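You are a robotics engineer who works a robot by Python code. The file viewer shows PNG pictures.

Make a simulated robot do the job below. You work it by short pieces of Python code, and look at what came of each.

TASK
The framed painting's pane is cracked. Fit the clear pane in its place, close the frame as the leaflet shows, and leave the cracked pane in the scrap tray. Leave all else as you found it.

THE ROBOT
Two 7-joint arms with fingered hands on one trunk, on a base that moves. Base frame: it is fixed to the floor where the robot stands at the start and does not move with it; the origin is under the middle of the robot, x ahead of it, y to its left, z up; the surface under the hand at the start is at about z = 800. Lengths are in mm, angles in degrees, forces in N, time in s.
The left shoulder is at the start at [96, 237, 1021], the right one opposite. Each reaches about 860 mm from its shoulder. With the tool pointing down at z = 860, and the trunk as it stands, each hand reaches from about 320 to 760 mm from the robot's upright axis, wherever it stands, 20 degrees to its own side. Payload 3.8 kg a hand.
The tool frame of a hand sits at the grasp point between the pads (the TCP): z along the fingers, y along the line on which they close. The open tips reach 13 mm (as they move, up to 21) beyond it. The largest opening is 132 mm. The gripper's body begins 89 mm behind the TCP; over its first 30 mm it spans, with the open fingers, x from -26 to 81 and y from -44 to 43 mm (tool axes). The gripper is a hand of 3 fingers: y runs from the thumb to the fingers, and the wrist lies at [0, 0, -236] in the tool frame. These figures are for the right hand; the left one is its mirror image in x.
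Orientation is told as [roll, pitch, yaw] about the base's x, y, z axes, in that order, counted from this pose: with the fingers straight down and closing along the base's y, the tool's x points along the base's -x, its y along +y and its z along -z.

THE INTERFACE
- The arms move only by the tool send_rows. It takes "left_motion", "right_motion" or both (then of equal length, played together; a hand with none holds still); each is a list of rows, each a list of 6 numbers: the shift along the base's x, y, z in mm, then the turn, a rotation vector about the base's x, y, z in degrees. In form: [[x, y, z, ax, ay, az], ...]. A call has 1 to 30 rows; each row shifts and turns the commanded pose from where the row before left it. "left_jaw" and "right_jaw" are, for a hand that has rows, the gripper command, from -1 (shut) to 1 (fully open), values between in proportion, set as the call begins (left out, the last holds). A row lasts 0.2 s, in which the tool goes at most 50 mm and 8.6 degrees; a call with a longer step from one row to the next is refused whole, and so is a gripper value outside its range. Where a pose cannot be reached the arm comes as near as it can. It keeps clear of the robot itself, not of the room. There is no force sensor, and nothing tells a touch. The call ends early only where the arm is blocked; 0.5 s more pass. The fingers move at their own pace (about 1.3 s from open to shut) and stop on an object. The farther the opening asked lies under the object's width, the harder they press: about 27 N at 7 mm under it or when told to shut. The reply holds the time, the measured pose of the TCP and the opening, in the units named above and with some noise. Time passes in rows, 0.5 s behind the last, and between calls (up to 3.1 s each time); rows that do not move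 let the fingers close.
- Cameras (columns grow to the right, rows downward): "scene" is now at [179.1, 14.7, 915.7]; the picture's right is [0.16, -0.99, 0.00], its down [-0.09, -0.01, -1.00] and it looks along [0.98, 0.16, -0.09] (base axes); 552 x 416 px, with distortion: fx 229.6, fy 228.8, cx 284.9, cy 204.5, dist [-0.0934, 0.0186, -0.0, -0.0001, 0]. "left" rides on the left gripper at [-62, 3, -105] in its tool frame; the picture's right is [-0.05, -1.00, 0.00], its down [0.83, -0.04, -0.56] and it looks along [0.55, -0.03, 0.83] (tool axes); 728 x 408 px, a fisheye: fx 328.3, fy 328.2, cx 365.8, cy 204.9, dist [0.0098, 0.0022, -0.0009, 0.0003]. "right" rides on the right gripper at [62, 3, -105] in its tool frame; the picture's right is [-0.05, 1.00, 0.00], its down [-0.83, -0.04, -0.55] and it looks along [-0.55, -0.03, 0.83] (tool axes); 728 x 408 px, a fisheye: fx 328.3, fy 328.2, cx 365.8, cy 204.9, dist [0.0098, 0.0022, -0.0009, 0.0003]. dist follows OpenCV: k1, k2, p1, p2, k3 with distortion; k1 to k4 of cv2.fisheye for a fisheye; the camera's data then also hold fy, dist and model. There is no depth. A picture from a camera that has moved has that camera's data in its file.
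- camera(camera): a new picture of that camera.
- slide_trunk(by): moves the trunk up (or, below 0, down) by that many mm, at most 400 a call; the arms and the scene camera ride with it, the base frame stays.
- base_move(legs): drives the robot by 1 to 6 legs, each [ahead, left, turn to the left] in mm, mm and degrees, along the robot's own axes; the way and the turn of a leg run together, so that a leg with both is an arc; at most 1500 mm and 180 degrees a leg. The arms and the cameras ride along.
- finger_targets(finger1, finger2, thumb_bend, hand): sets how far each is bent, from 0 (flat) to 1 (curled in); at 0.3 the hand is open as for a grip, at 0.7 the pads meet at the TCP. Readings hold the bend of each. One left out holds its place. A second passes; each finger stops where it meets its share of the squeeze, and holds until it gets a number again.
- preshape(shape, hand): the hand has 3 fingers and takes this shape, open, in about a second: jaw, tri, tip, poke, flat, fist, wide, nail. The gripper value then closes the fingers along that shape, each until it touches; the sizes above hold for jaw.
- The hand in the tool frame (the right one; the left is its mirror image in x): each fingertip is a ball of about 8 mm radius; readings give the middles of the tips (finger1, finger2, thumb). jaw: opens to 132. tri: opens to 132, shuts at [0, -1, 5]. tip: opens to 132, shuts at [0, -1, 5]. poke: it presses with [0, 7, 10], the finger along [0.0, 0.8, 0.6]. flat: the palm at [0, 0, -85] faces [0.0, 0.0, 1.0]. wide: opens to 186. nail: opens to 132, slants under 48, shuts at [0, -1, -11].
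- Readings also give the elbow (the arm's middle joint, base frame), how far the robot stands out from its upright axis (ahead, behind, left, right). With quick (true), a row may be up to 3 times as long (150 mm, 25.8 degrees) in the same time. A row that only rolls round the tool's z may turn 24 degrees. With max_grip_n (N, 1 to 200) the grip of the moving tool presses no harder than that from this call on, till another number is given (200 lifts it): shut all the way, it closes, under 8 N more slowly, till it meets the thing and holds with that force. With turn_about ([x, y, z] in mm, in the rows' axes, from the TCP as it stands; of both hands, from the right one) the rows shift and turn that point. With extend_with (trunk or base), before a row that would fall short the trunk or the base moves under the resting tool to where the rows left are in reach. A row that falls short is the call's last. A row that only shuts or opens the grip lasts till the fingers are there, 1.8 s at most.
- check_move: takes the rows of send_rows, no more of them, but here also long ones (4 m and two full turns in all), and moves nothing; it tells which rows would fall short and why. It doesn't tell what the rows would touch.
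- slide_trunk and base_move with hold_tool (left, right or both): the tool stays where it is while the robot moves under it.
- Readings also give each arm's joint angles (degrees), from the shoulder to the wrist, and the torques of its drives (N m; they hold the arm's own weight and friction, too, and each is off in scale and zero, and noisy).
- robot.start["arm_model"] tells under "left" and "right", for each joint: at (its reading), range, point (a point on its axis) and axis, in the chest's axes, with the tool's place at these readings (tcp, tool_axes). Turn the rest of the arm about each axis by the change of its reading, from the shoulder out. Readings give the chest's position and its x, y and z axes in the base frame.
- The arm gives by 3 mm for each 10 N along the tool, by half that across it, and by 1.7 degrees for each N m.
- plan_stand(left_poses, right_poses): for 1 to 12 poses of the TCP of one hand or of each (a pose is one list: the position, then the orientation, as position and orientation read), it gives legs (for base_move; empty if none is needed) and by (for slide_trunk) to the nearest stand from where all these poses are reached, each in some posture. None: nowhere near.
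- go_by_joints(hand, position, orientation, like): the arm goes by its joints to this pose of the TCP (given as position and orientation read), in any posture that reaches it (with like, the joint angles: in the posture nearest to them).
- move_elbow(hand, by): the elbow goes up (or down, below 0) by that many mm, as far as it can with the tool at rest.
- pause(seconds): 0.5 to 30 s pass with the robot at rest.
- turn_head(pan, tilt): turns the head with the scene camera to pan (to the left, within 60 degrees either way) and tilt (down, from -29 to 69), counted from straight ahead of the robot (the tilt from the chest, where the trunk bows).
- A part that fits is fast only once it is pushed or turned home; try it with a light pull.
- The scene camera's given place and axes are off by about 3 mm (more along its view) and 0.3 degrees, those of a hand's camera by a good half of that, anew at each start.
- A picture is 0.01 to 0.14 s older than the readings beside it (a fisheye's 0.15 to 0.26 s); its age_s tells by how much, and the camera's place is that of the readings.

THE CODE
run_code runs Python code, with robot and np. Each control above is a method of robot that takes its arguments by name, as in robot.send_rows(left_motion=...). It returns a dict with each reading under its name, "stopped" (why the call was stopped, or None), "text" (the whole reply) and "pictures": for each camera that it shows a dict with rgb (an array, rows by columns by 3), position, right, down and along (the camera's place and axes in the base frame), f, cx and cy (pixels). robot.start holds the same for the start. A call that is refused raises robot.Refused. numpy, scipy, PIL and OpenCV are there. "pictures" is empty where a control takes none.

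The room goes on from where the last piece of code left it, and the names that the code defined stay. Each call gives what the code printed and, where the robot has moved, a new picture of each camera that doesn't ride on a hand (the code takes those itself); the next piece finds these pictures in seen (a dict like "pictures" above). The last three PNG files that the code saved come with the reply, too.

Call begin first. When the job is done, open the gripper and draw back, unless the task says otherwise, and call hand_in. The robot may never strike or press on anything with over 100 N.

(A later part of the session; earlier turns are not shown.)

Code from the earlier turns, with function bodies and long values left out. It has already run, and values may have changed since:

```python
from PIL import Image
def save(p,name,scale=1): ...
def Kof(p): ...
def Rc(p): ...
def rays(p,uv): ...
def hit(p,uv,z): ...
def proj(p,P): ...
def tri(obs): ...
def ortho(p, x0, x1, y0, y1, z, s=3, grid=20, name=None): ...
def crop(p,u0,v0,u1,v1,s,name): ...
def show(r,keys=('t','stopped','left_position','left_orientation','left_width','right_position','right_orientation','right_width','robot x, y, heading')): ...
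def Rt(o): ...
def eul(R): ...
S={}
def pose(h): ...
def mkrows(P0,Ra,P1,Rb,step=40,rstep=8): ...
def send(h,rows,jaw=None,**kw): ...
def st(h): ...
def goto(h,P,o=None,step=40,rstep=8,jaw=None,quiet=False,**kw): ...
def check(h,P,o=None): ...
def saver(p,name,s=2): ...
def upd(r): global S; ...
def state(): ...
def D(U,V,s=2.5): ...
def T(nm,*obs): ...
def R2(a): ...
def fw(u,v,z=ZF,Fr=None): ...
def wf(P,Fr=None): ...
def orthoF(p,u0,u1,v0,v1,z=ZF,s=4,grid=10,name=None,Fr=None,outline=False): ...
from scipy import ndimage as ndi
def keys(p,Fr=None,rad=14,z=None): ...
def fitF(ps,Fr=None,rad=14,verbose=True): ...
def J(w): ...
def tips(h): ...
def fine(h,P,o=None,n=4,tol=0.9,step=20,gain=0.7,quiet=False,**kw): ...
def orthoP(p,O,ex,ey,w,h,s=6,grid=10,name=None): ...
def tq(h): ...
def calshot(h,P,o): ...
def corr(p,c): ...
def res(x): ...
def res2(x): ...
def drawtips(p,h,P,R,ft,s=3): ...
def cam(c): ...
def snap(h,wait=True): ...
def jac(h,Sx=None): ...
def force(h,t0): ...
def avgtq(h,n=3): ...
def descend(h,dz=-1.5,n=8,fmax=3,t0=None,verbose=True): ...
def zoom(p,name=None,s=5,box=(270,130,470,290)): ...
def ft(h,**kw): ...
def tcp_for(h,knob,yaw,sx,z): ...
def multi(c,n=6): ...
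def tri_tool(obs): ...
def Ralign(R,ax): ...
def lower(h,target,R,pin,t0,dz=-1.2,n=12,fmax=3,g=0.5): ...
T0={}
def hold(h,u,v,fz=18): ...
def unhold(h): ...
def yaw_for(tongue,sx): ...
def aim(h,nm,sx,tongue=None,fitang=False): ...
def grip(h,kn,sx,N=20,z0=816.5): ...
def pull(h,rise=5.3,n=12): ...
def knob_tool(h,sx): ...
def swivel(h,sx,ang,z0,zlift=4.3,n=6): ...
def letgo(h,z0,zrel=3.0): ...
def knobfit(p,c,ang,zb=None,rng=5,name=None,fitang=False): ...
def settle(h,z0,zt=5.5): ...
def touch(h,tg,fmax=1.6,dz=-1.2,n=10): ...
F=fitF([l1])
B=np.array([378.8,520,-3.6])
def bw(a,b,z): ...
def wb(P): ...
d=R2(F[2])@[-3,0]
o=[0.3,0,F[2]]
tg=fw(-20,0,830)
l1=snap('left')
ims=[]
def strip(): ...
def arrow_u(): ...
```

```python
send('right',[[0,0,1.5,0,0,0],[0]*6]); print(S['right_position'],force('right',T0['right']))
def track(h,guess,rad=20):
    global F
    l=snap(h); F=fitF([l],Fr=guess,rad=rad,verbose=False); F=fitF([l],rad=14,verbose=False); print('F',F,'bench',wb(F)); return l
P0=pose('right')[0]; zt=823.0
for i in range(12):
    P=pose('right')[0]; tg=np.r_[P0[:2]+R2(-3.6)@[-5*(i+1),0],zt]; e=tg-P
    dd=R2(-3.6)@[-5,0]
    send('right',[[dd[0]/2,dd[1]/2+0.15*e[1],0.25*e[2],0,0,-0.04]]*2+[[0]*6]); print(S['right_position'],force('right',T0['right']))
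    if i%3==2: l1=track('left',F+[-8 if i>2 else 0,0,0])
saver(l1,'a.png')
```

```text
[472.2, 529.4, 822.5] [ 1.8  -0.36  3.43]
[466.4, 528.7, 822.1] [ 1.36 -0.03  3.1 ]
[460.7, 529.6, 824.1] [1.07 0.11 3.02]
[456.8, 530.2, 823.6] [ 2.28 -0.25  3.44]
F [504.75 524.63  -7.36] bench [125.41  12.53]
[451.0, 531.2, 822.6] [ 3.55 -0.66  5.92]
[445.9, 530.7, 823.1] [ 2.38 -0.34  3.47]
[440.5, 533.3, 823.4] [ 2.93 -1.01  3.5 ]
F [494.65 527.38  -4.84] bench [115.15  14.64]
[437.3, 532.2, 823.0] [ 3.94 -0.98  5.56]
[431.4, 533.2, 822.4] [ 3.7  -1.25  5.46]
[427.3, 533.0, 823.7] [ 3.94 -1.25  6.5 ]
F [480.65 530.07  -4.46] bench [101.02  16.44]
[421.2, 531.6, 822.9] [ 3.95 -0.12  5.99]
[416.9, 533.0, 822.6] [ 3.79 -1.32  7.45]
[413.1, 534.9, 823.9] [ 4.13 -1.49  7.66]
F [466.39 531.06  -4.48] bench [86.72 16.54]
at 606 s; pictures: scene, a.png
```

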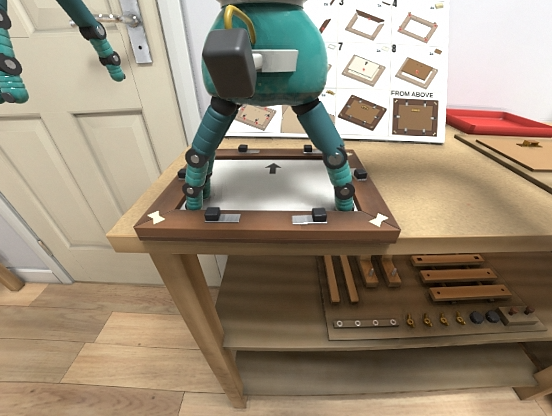

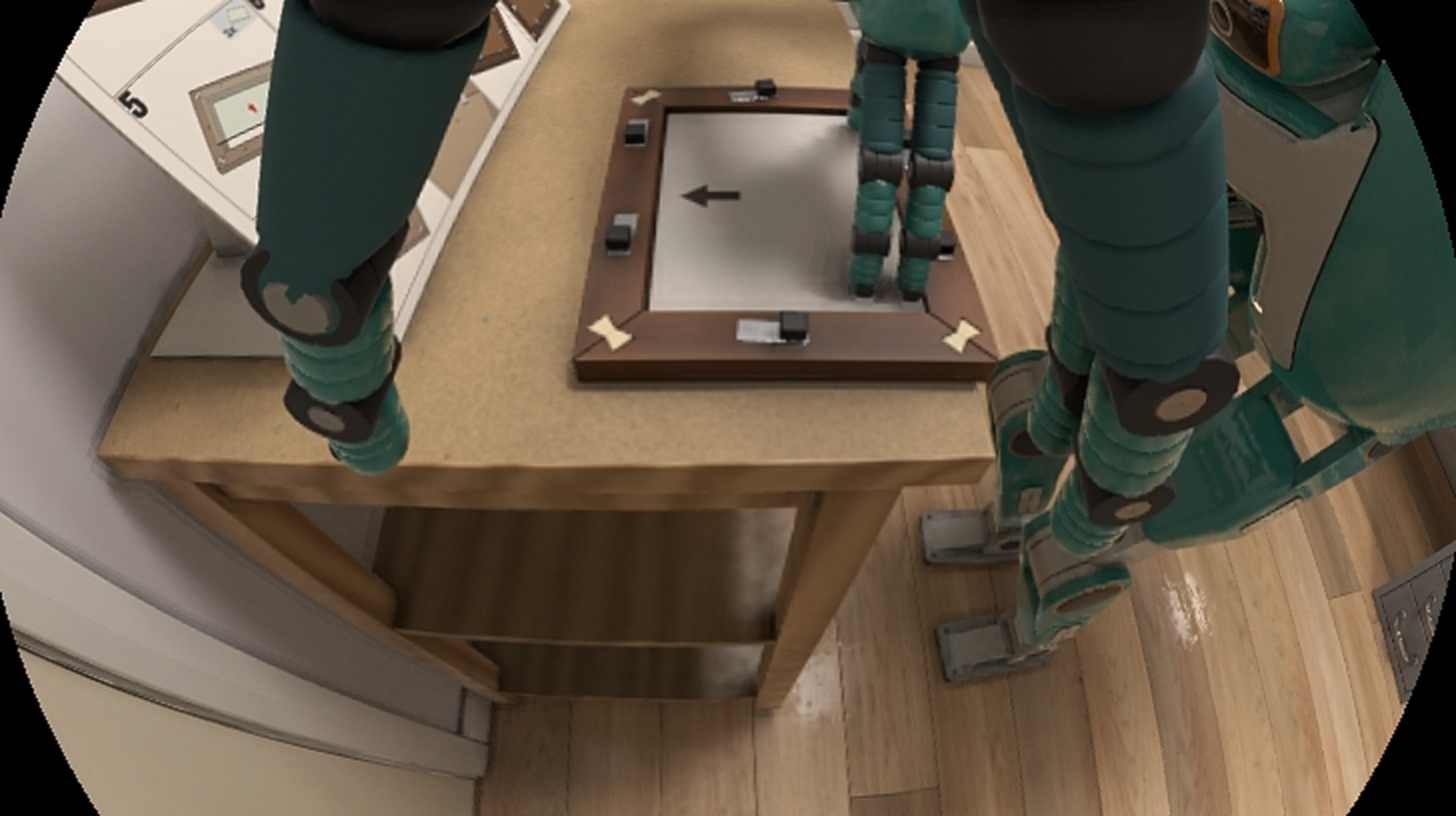

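```python
send('right',[[3,0,2,0,0,0]]+[[0,0,15,0,0,0]]*2)
o=[0.3,0,-8.2]
goto('right',fw(120,0,855),o,quiet=True); goto('right',fw(120,0,822),o,step=12,quiet=True); fine('right',fw(120,0,818),o,step=6)
print([wf(t) for t in tips('right')],tips('right')[:,2])
T0['right']=avgtq('right',2)
def slide(h,da,n,zt,b0,dyaw=0):
    for i in range(n):
        P=pose(h)[0]; dd=R2(B[2])@[da,0.3*(b0-wb(P)[1])]
        send(h,[[dd[0]/2,dd[1]/2,0.25*(zt-P[2]),0,0,dyaw/2]]*2+[[0]*6])
    print(S[h+'_position'],force(h,T0[h]))
b0=wb(pose('right')[0])[1]
slide('right',-7,3,818,b0); l1=track('left',F+[-7,0,0])
for k in range(3):
    slide('right',-7.5,2,818,b0); l1=track('left',F+[-15,1,0])
saver(l1,'a.png')
```

```text
right 610.7 [586.0, 521.7, 818.2] [0.5, -0.1, -8.0] w 132.0 q [105.3, 29.7, -74.6, 73.3, 85.5, -86.0, -19.0] elb [425.0, 268.0, 1078.2]
[array([112.05,  74.22]), array([135.99,  73.29]), array([115.19, -74.59])] [813.3 814.1 813.3]
[565.7, 522.7, 817.2] [ 1.4  -0.23  0.78]
F [459.7  531.13  -4.1 ] bench [80.04 16.19]
[550.8, 523.3, 817.6] [1.54 0.08 0.62]
F [444.85 532.27  -4.15] bench [65.15 16.4 ]
[536.4, 524.6, 819.2] [ 1.09 -0.26  1.63]
F [429.11 532.73  -4.45] bench [49.42 15.86]
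[522.0, 526.0, 820.0] [ 1.47 -0.17  2.32]
too few keys
F [413.87 532.77  -4.24] bench [34.2  14.95]
at 622 s; pictures: scene, a.png
```

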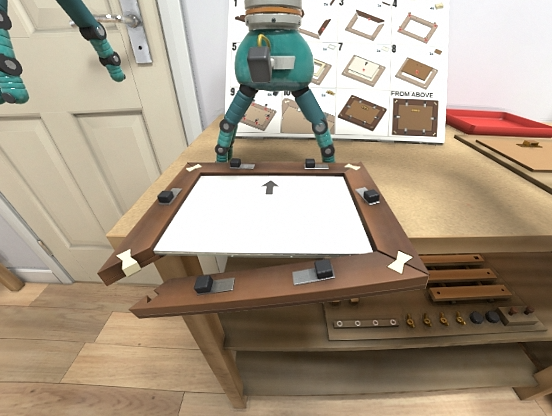

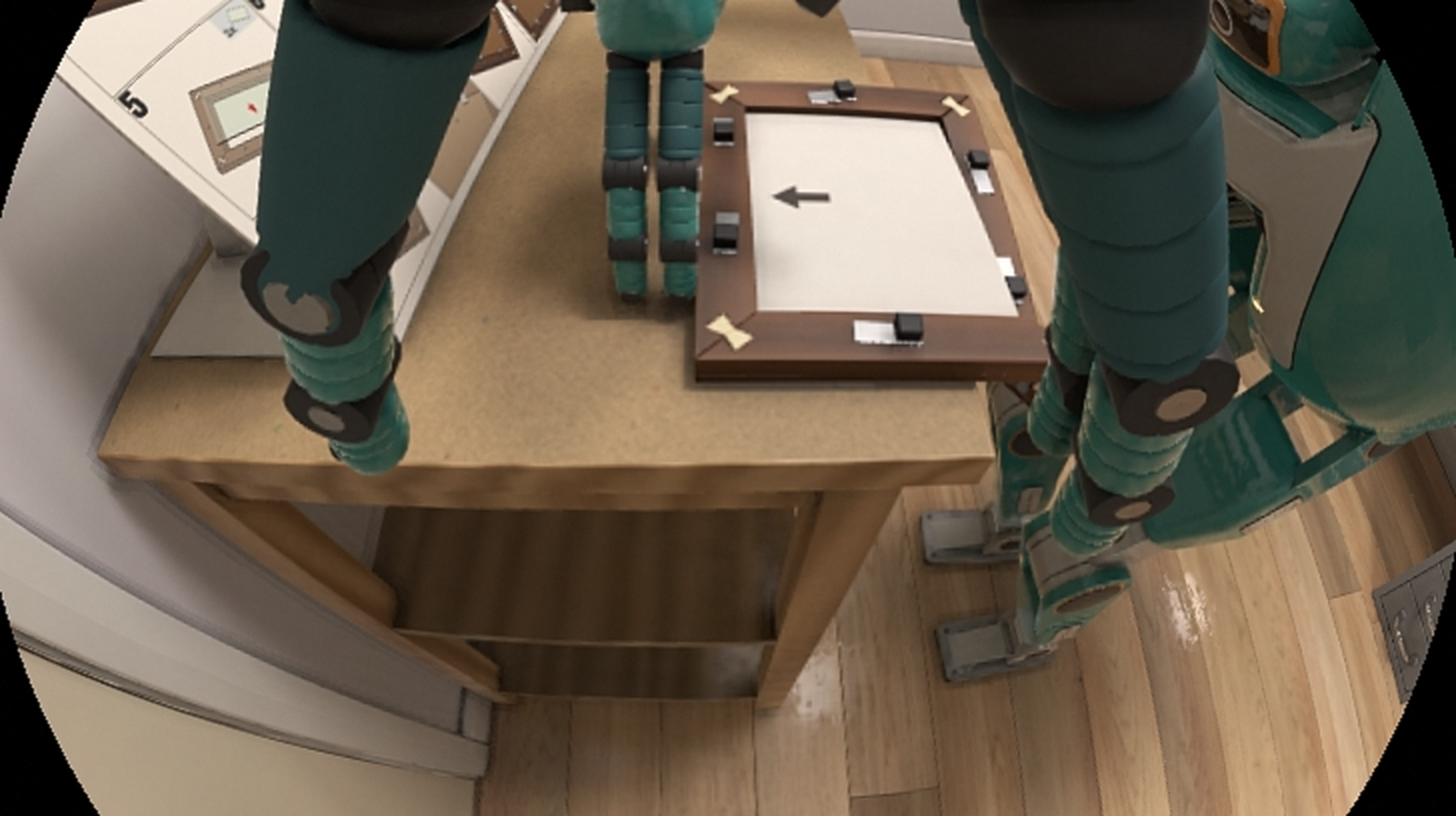

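```python
s0=seen['scene']; s1=cam('scene')
print(np.abs(s0['rgb'][230:330,90:440].astype(int)-s1['rgb'][230:330,90:440]).mean())
crop(s1,90,225,270,330,8,'a.png'); crop(s1,270,225,450,330,8,'b.png')
print(s1['position'],S['t'])
```

```text
1.0514095238095238
[224.1 527.8 949.7] 621.6
at 622 s; pictures: a.png, b.png
```

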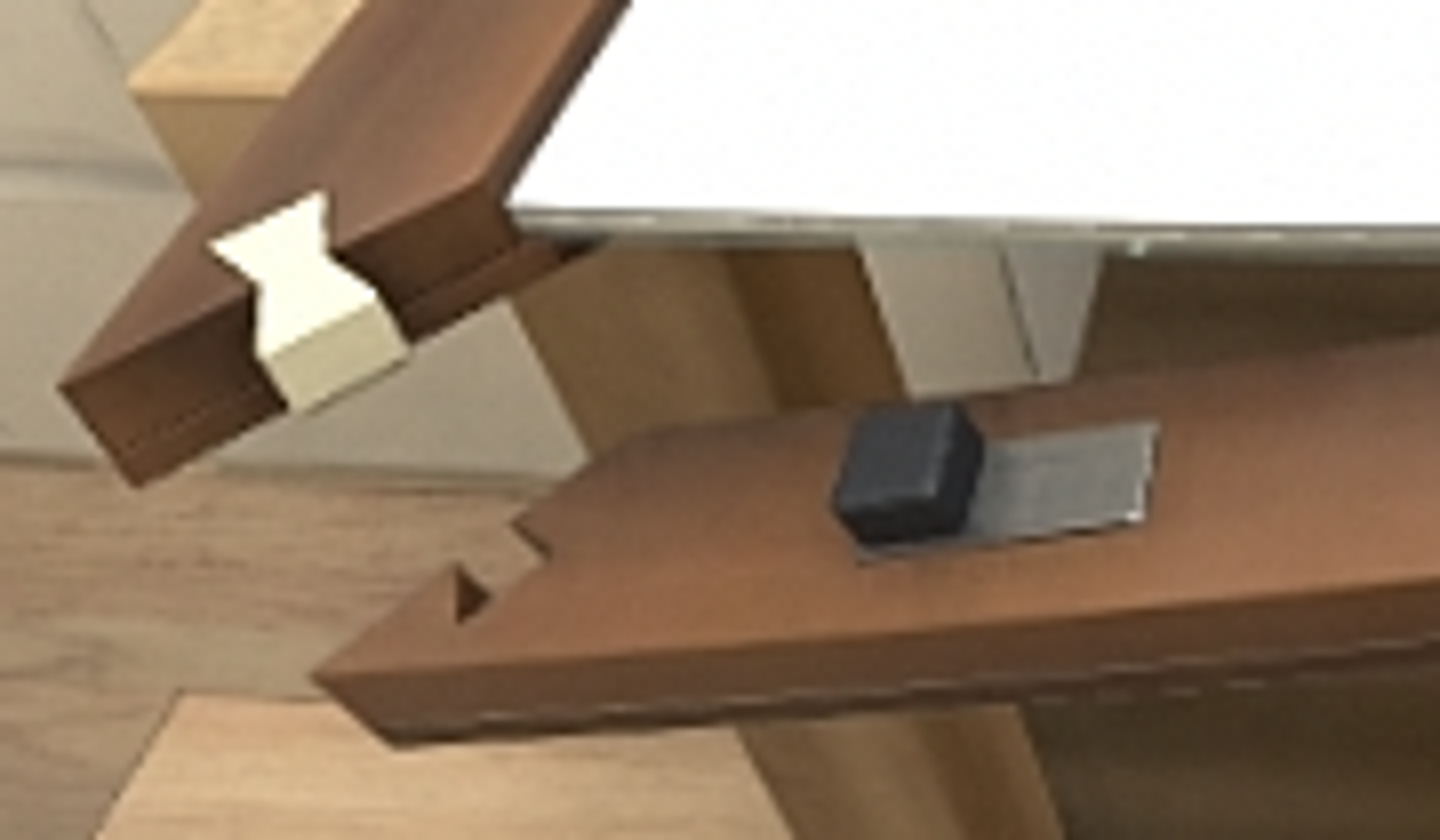

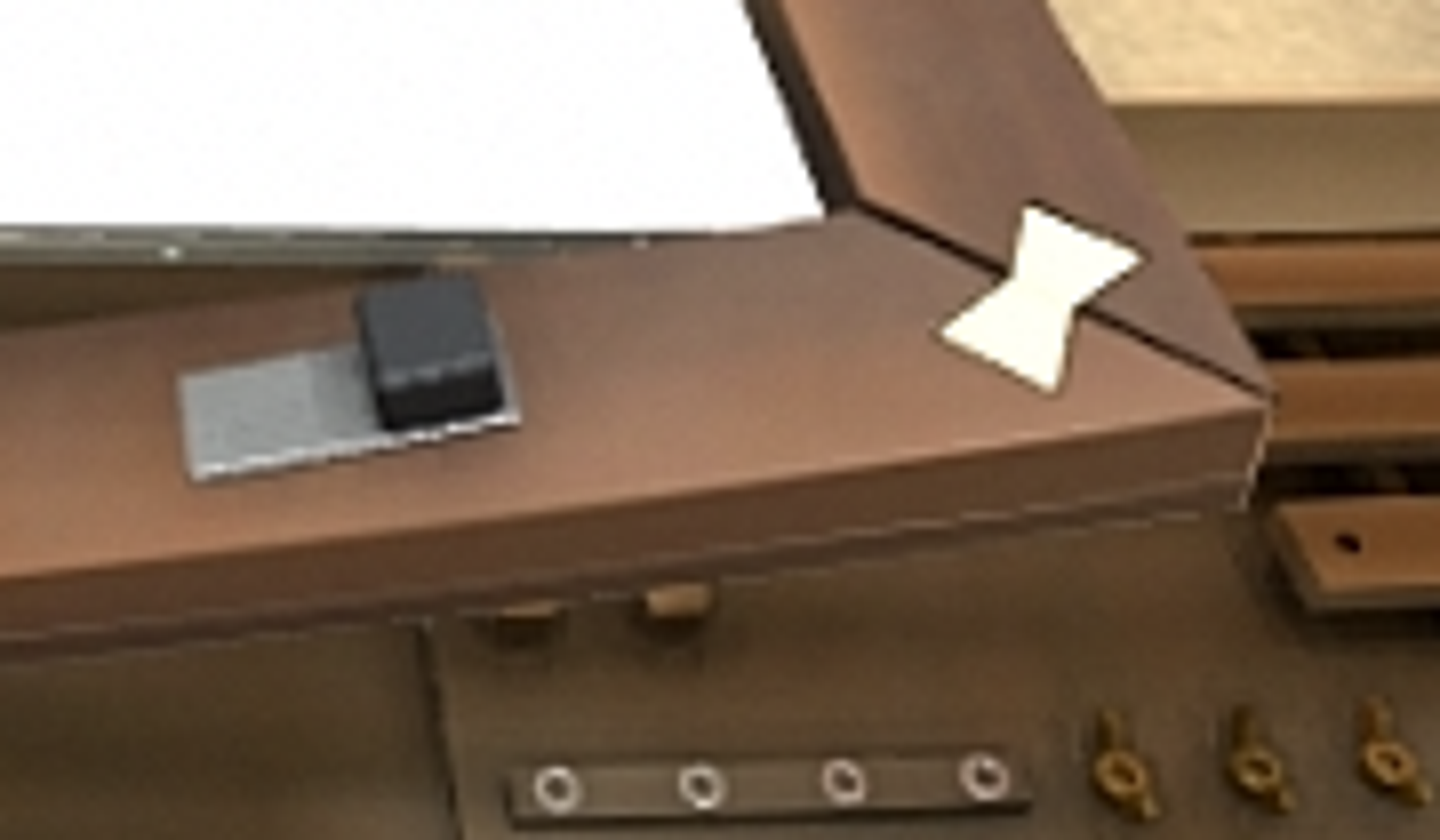

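```python
send('right',[[3,0,0,0,0,0]]*2+[[0,0,15,0,0,0]]*5)
goto('right',[400,520,915],[0,0,-4],step=25)
s2=cam('scene'); print(np.abs(s2['rgb'][230:330,90:440].astype(int)-s1['rgb'][230:330,90:440]).mean())
r1=snap('right'); saver(r1,'a.png')
F=fitF([r1]); print(F,wb(F))
orthoF(r1,-110,100,-130,130,s=4,name='b.png');
```

```text
right 625.1 [399.7, 518.7, 915.8] [-0.3, 0.2, -4.4] w 130.6 q [110.6, 39.7, -67.8, 117.7, 95.1, -94.7, 13.7] elb [416.8, 223.2, 1126.4]
4.982514285714286
[None, [81.0, -102.9, 170.6], [-78.4, 102.8, 190.4], [-78.0, -102.6, 177.8]]
[414.75 533.09  -3.94] [35.06 15.32]
at 626 s; pictures: scene, a.png, b.png
```

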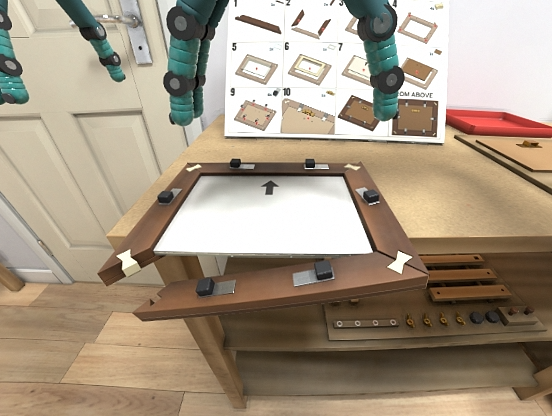

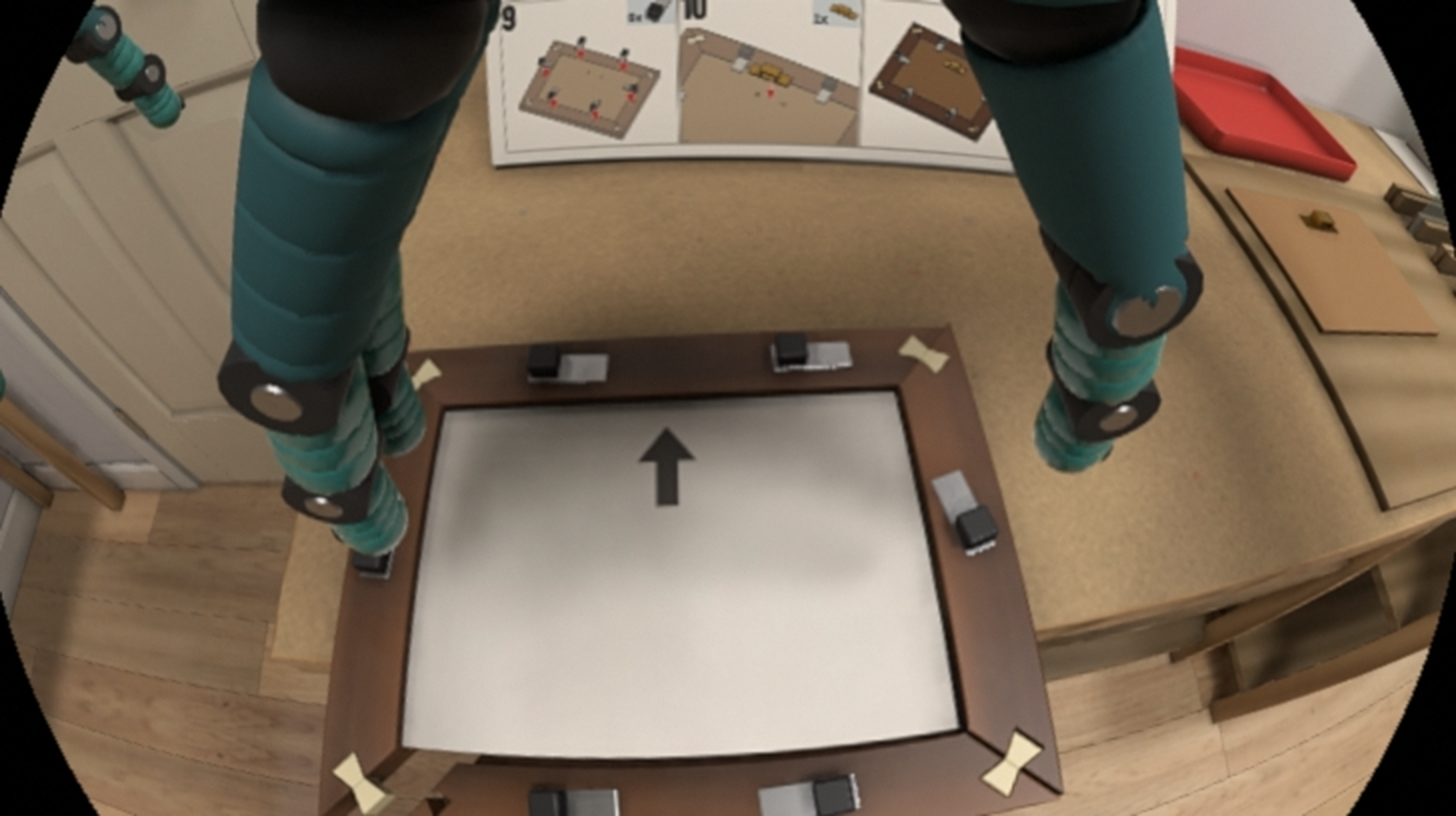

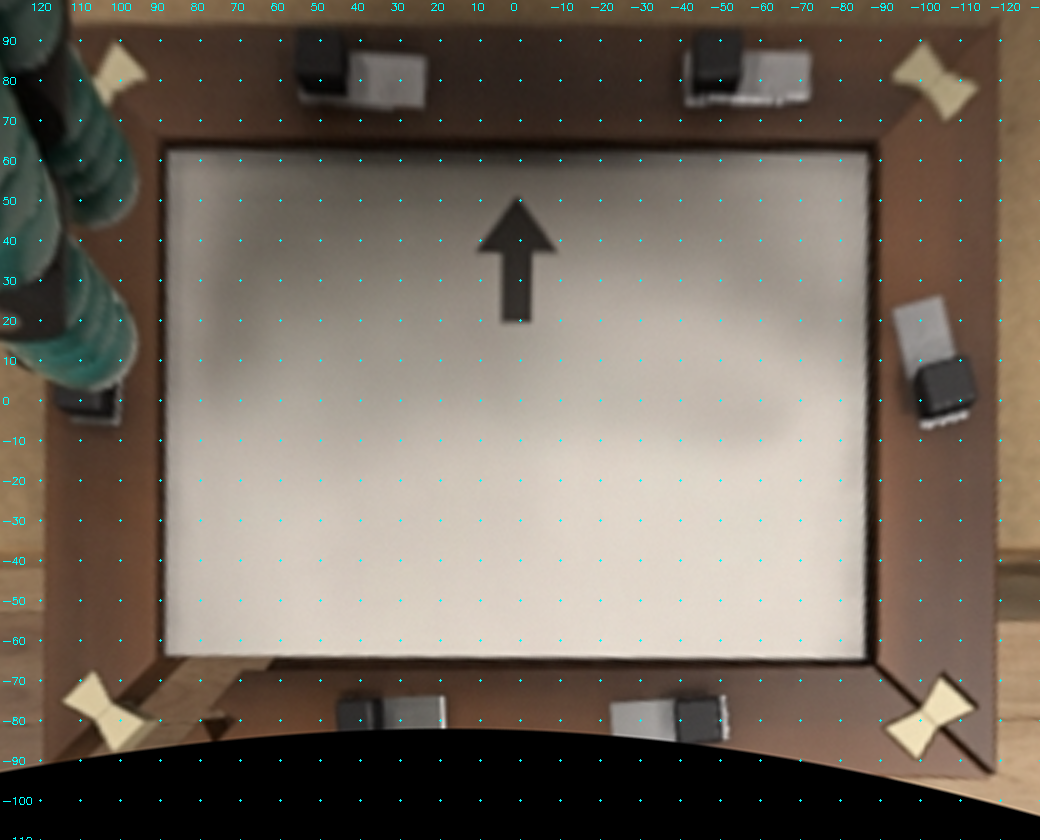

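```python
def Rside(az,tilt=0,thumb_up=True):
    # az: heading of tool z (deg, base); tilt: + = pointing up
    a=np.radians(az);t=np.radians(tilt)
    z=np.array([np.cos(a)*np.cos(t),np.sin(a)*np.cos(t),np.sin(t)])
    up=np.array([-np.cos(a)*np.sin(t),-np.sin(a)*np.sin(t),np.cos(t)])
    y=-up if thumb_up else up
    return np.c_[np.cross(y,z),y,z]
def planrows(h,wps,step=48,rstep=8.4):
    P,R=pose(h); rows=[]
    for w in wps:
        P1,R1=np.array(w[0],float),w[1]; rows+=mkrows(P,R,P1,R1,w[2] if len(w)>2 else step,rstep); P,R=P1,R1
    return rows
done=False
for az in (-64,-75,-50):
    Rr=Rside(az); z_=Rr[:,2]
    tgt=fw(-77,74,790)-5*z_
    rows=planrows('left',[(tgt-105*z_+[8,30,110],Rr),(tgt-100*z_,Rr,40),(tgt,Rr,34)])+[[0]*6]
    txt=robot.check_move(left_motion=rows)['text']; print(az,len(rows),txt)
    if txt.startswith('every row'):
        r=send('left',rows,jaw=J(88)); st('left'); print(tips('left'))
        if not r['stopped']:
            r=send('left',[[0,0,11,0,0,0]]*2+[[0,0,4.5,0,0,0]]*3+[[0]*6]); st('left'); print(tips('left'))
        done=True; break
print(done)
l1=cam('left'); saver(l1,'a.png'); s3=cam('scene'); crop(s3,40,200,460,400,3,'b.png')
```

```text
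-64 20 left hand would fall short: row 5, 6, 7, 8, 9, 10, 11, 12, 13 (row 5: joint 4 at its end (1 is at the shoulder); short by 15.0 mm and 7.0 degrees; another posture of the arm reaches the last pose; with extend_with the robot looks for a place from which the rows are in reach)
left fingertips at the last pose, as now bent (base frame): [[353.0, 616.0, 715.0], [332.0, 605.0, 716.0], [342.0, 611.0, 864.0]]
-75 20 every row is in reach
left fingertips at the last pose, as now bent (base frame): [[355.0, 613.0, 715.0], [332.0, 607.0, 716.0], [343.0, 611.0, 864.0]]
left 631.5 [341.3, 614.8, 791.0] [-89.9, 0.0, 15.1] w 87.4 q [-4.6, 26.2, -4.0, 120.6, -67.7, 56.9, -91.7] elb [-4.8, 925.1, 826.8]
[[354.7 612.4 738.9]
 [331.6 605.6 738.7]
 [342.9 609.9 844.5]]
left 632.8 [341.6, 615.6, 824.8] [-89.7, 0.1, 15.1] w 87.7 q [-4.9, 28.6, -2.9, 126.8, -68.8, 54.4, -85.3] elb [-0.2, 936.8, 833.3]
[[354.9 613.3 772.6]
 [331.7 606.6 772.5]
 [343.4 610.5 878.3]]
True
at 633 s; pictures: scene, a.png, b.png
```

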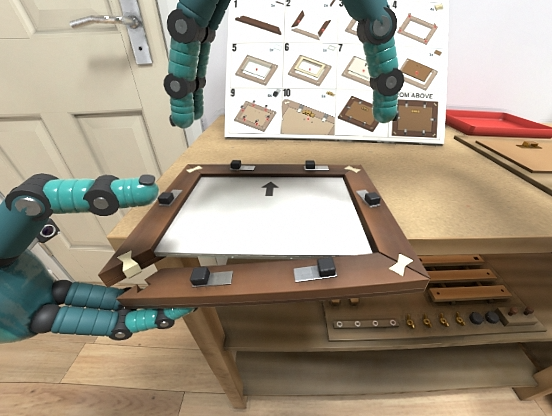

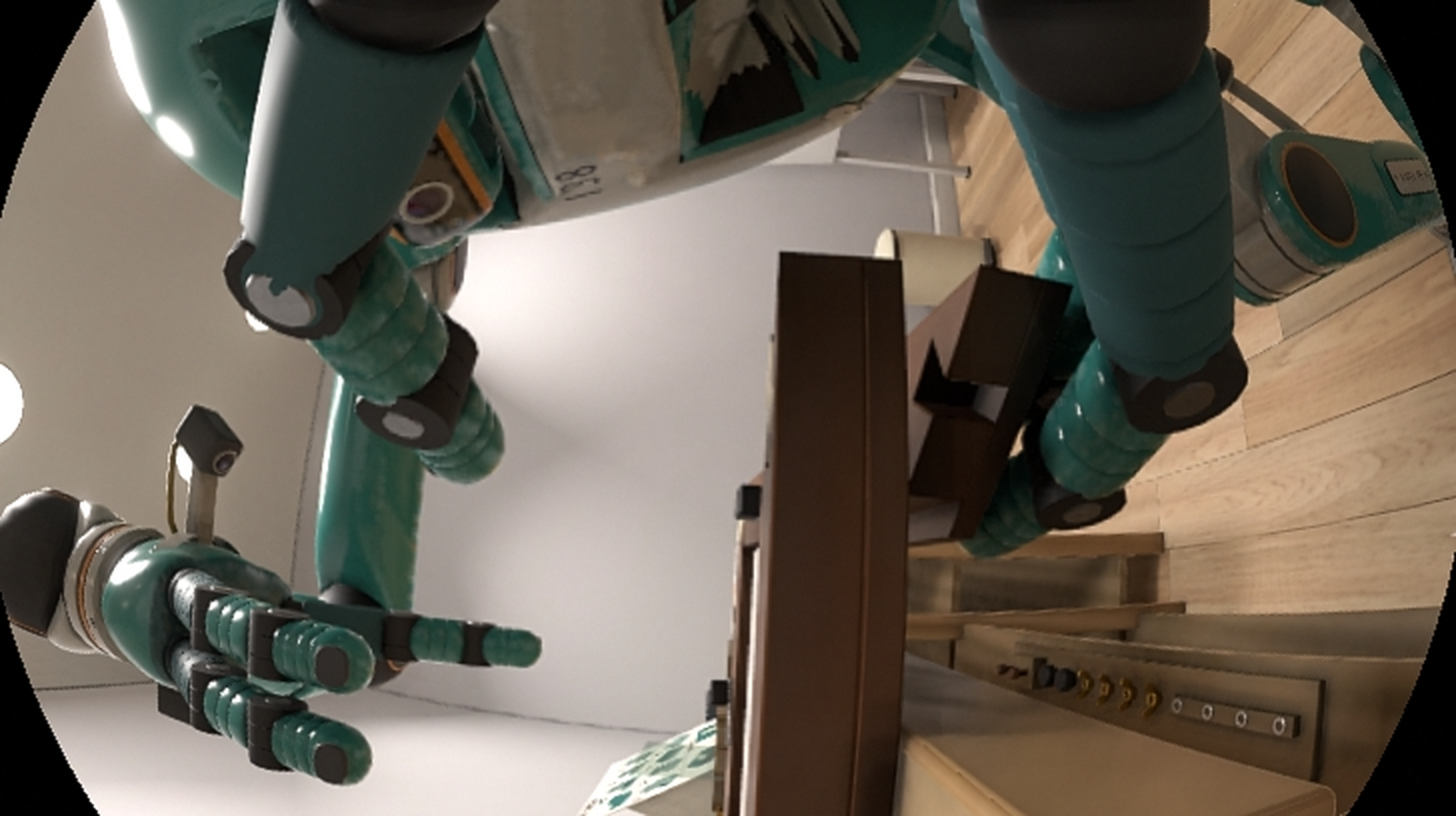

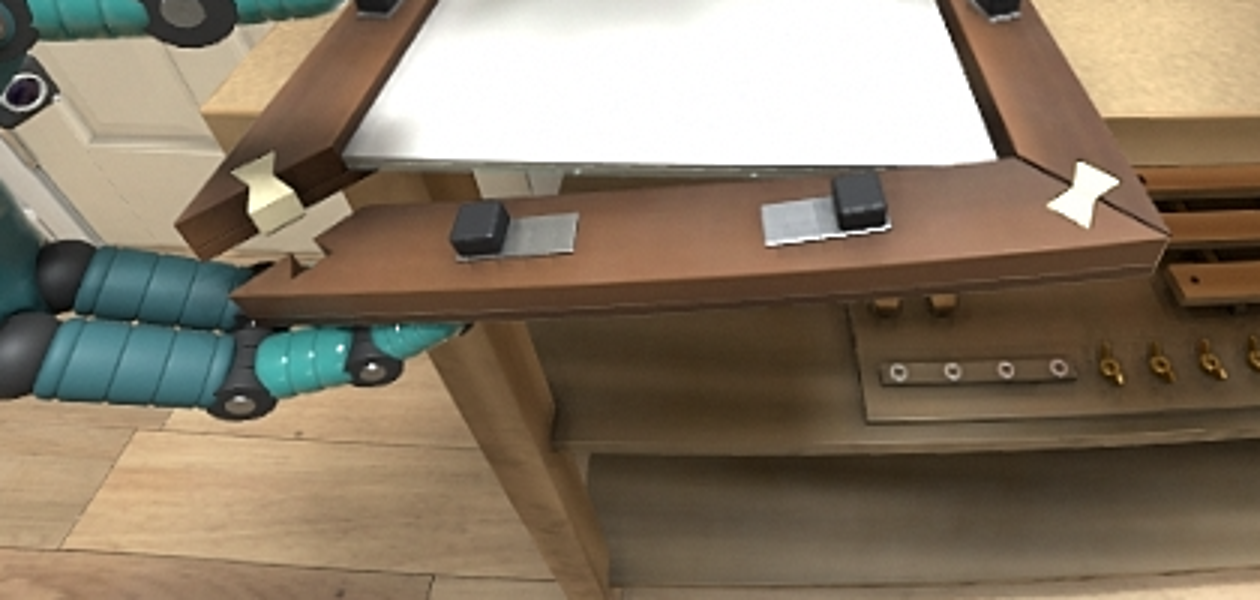

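```python
def Cp(U,V,u0=40,v0=200,s=3): return np.array([u0+(U+.5)/s-.5,v0+(V+.5)/s-.5])
def tf(X): return np.r_[wf(X),X[2]]
for nm,a,b in [('left rail tip top',(779,252),(176,226)),('left rail tip bottom',(902,260),(201,261)),('near rail tip top',(981,265),(231,296)),('near rail tip bottom',(1071,286),(254,320))]:
    X,e=tri([(l1,D(*a,2)),(s3,Cp(*b))]); print(nm,tf(X),e)
print(tf(l1['position']),[tf(t) for t in tips('left')])
s4=snap('scene'); print(np.abs(s4['rgb'][230:330,90:440].astype(int)-s3['rgb'][230:330,90:440]).mean())
l2=multi('left',3); im=zoom(l2,s=6,box=(370,100,570,300)); Image.fromarray((255*(im/255.)**.7).astype(np.uint8)).save('a.png')
```

```text
left rail tip top [-91.91 122.77 816.16] [array([ 0.9, -4.8]), array([-1.4,  1.2])]
left rail tip bottom [-91.37 123.86 801.05] [array([ 0.8, -4.6]), array([-1.3,  1.1])]
near rail tip top [-93.75 119.7  788.92] [array([ 0.8, -4.8]), array([-1.4,  1.2])]
near rail tip bottom [-92.38 119.68 775.3 ] [array([ 0.7, -3.5]), array([-1. ,  0.9])]
[-54.72 194.51 820.01] [array([-65.22,  75.91, 772.6 ]), array([-87.9 ,  67.64, 772.5 ]), array([-76.5 ,  72.33, 878.3 ])]
1.7139428571428572
at 633 s; pictures: scene, a.png
```

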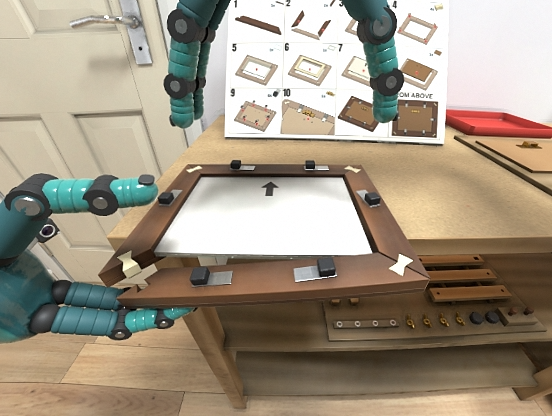

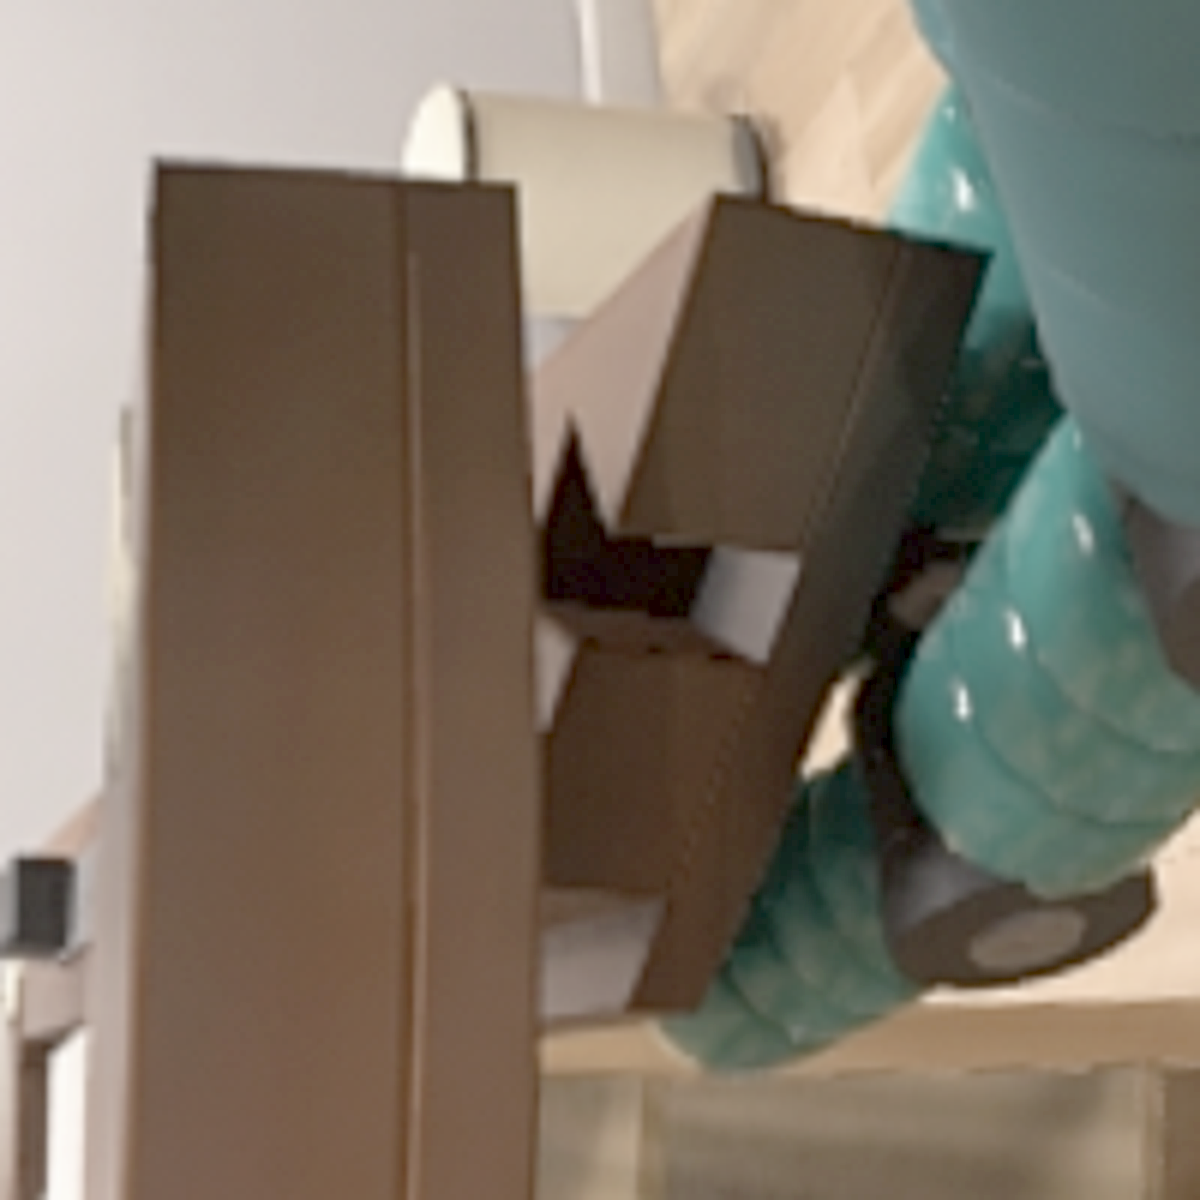

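```python
def sideview(l,name=None,v=120):
    O=fw(-82,v,803); ex=np.r_[R2(F[2])@[-1,0],0]
    im=orthoP(l,O,ex,[0,0,1],50,56,s=14,grid=5)
    im=(255*(im/255.)**.6).astype(np.uint8)
    if name: Image.fromarray(im).save(name)
    return im
def look(name='a.png'):
    state(); l=multi('left',3); s=multi('scene',3)
    a=sideview(l); b=np.array(Image.fromarray(s['rgb'][240:310,90:180]).resize((1008,784),Image.BICUBIC))
    Image.fromarray(np.hstack([a,b])).save(name); return l,s
T0['left']=avgtq('left',2)
send('left',[[0,0,3,0,0,0]]*3+[[0]*6]); st('left'); print(force('left',T0['left']))
l2,s4=look()
```

```text
left 634.7 [343.1, 614.9, 833.4] [-89.7, 0.1, 15.1] w 87.7 q [-4.7, 29.2, -2.5, 128.3, -69.1, 53.7, -83.5] elb [-2.5, 942.4, 835.1]
[-0.03 -0.41  0.11]
at 635 s; pictures: scene, a.png
```

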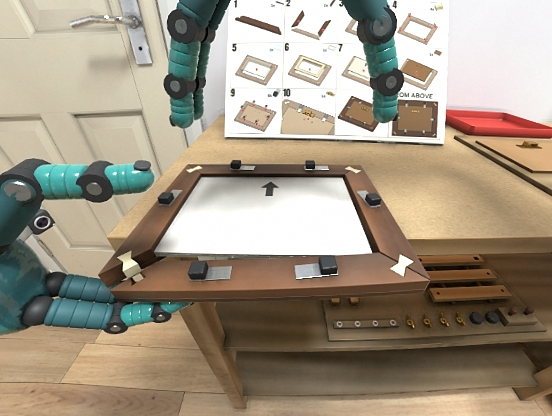

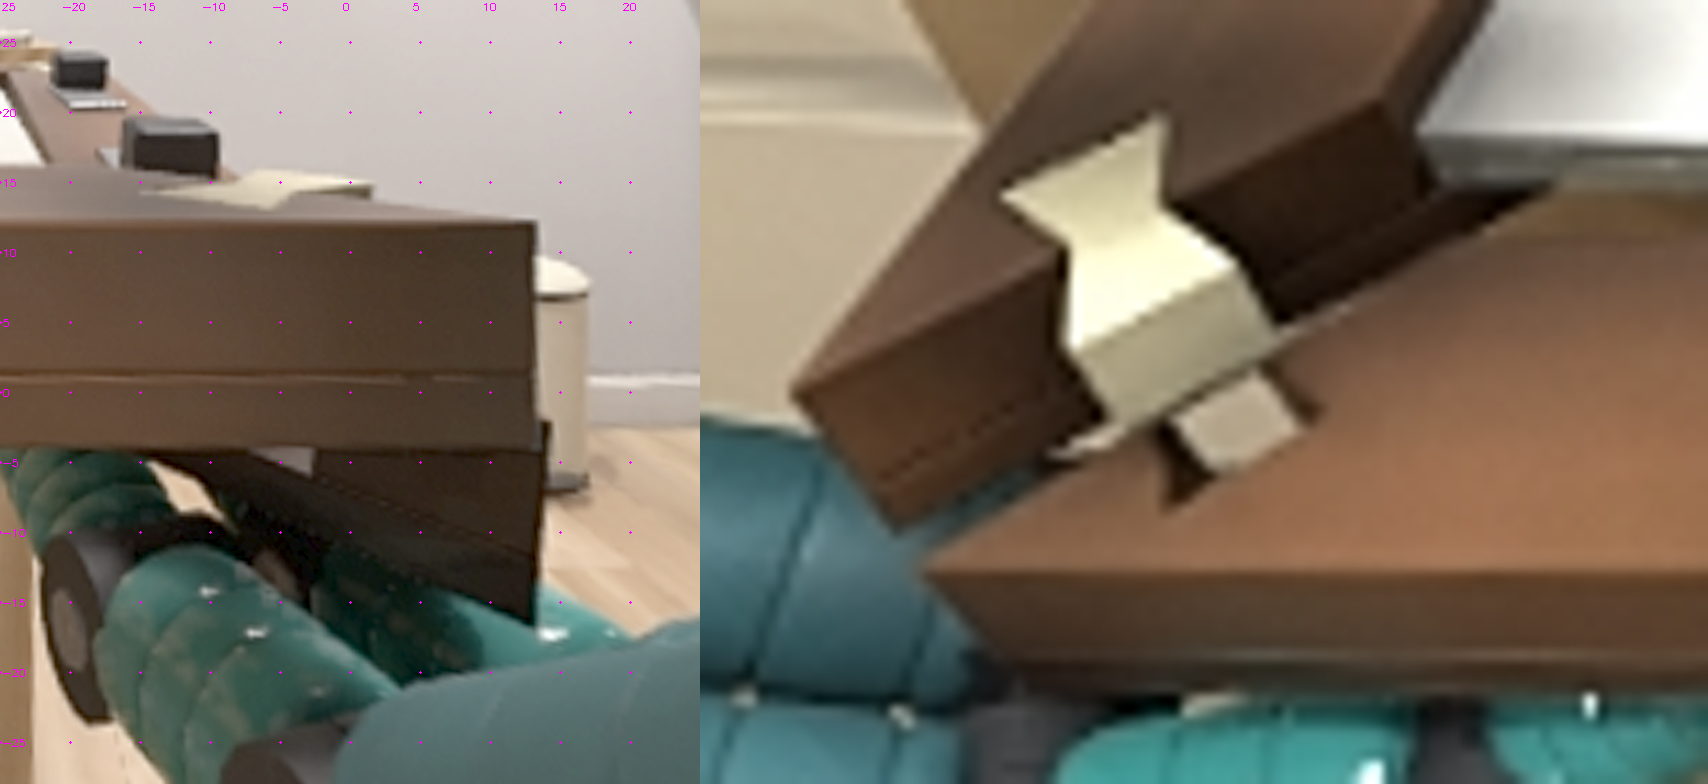

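```python
def sv(l,U,V,v=120):
    O=fw(-82,v,803); ex=np.r_[R2(F[2])@[-1,0],0]
    return proj(l,O+((U+.5)/14-25)*ex+(28-(V+.5)/14)*np.array([0,0,1.]))[0]
def hv(U,V): return Cp(U-700,V,90,240,11.2)
for nm,a,b in [('left top',(538,221),(790,395)),('left bottom',(534,450),(897,533)),('near top',(552,421),(920,572)),('near bottom',(530,625),(1030,690))]:
    X,e=tri([(l2,sv(l2,*a)),(s4,hv(*b))]); print(nm,tf(X),e)
goto('right',[405,555,895],[0,12,-4],step=20,jaw=1)
r1=snap('right'); r1=multi('right',3); im=orthoF(r1,-105,-50,65,130,z=808,s=14,grid=5); Image.fromarray((255*(im/255.)**.7).astype(np.uint8)).save('a.png'); print(tf(r1['position']))
saver(r1,'b.png')
```

```text
left top [-91.91 123.61 816.16] [array([ 0.9, -5.5]), array([-1.7,  1.4])]
left bottom [-91.69 123.62 800.71] [array([ 0.9, -5.1]), array([-1.6,  1.3])]
near top [-95.04 119.59 801.13] [array([ 0.8, -5.3]), array([-1.7,  1.4])]
near bottom [-94.29 118.62 785.97] [array([ 0.7, -4.2]), array([-1.3,  1.1])]
right 636.4 [404.5, 556.3, 894.6] [0.0, 11.8, -3.9] w 130.6 q [107.7, 32.8, -68.3, 103.3, 100.7, -94.1, 5.1] elb [424.5, 254.7, 1100.6]
[ -50.66   24.02 1009.07]
at 637 s; pictures: scene, a.png, b.png
```

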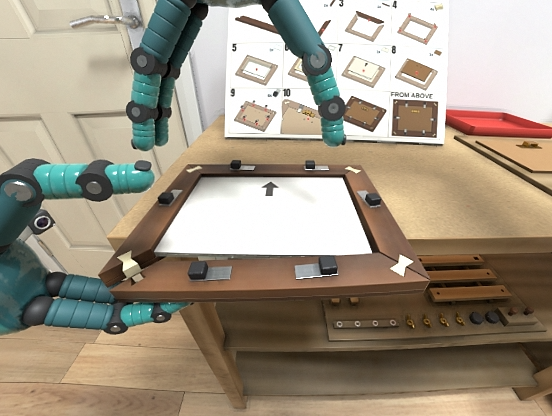

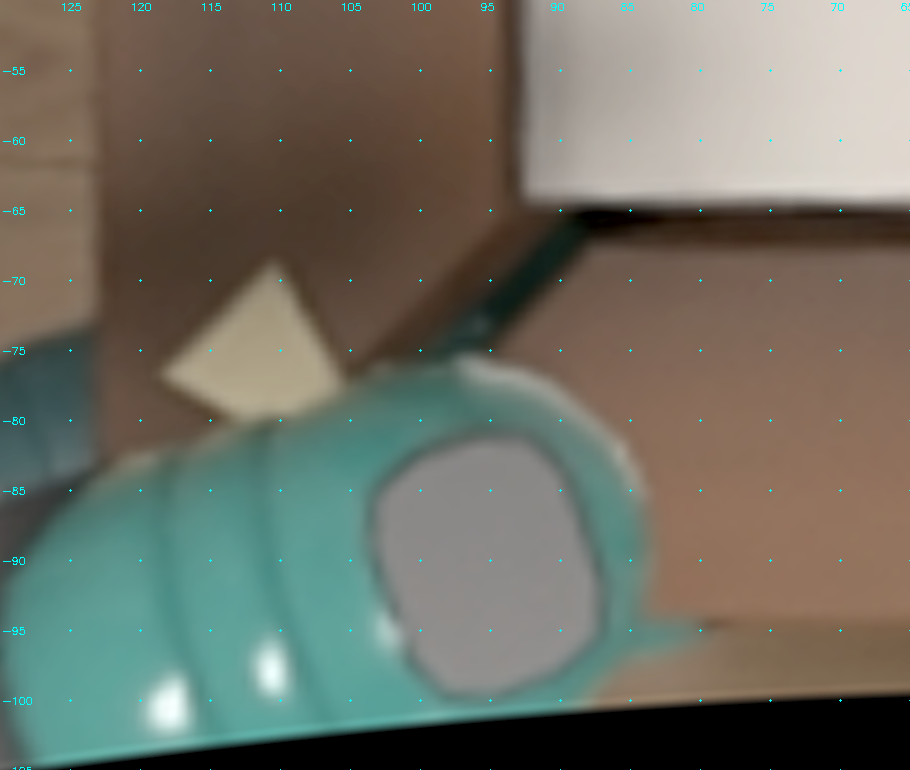

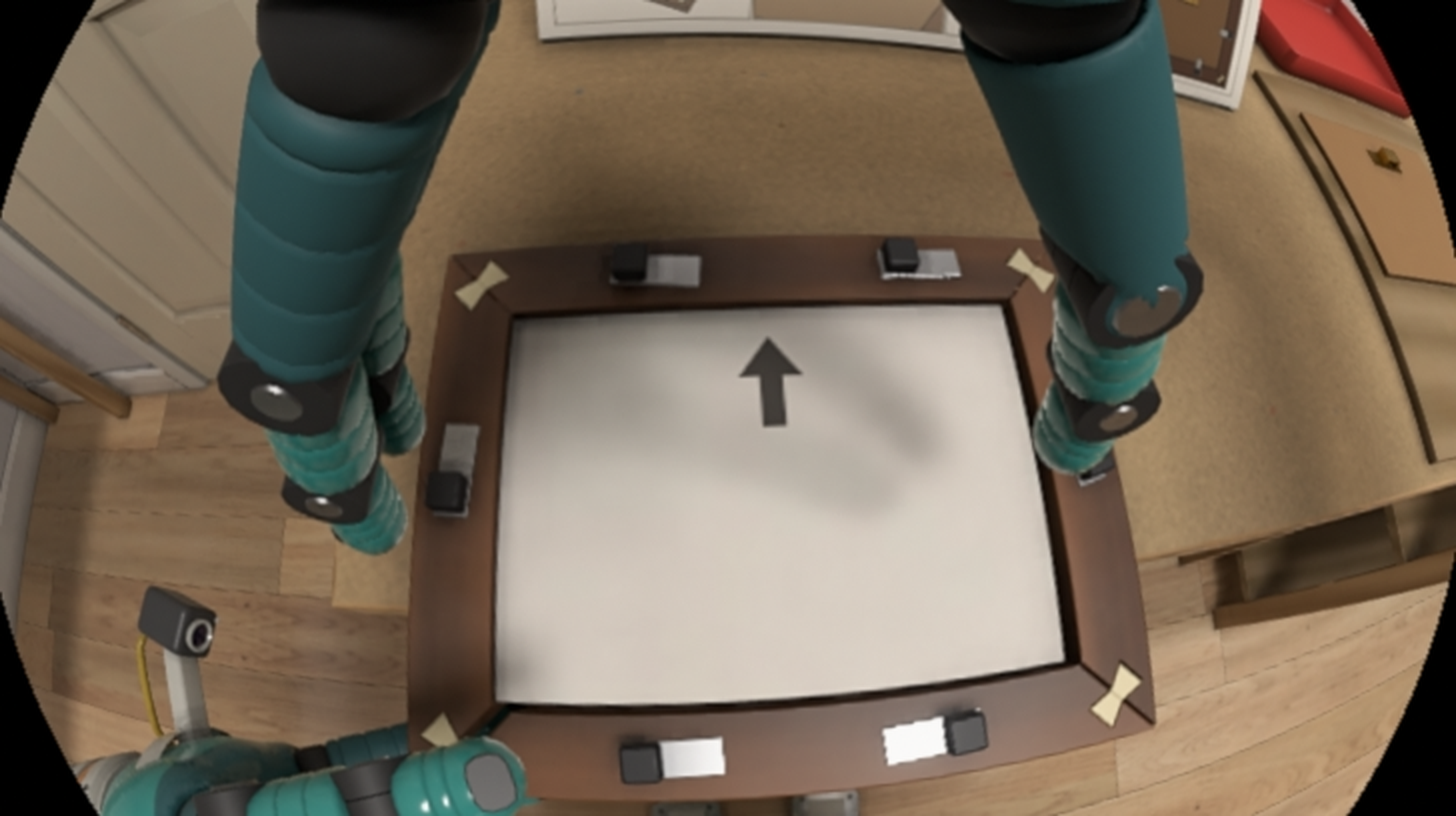

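```python
im=orthoF(r1,-105,100,-130,130,z=816,s=5,grid=10); Image.fromarray((255*(im/255.)**.7).astype(np.uint8)).save('a.png')
im=orthoF(r1,-105,-50,-130,-65,z=816,s=14,grid=5); Image.fromarray((255*(im/255.)**.7).astype(np.uint8)).save('b.png')
print(keys(r1))
```

```text
[(np.float64(77.68006921824104), np.float64(103.39938925081434), np.float64(153.5)), (np.float64(76.80291290702236), np.float64(-102.3935759121224), np.float64(159.3125)), None, (np.float64(-79.04680992048466), np.float64(-102.54213366149186), np.float64(165.0625))]
at 637 s; pictures: a.png, b.png
```

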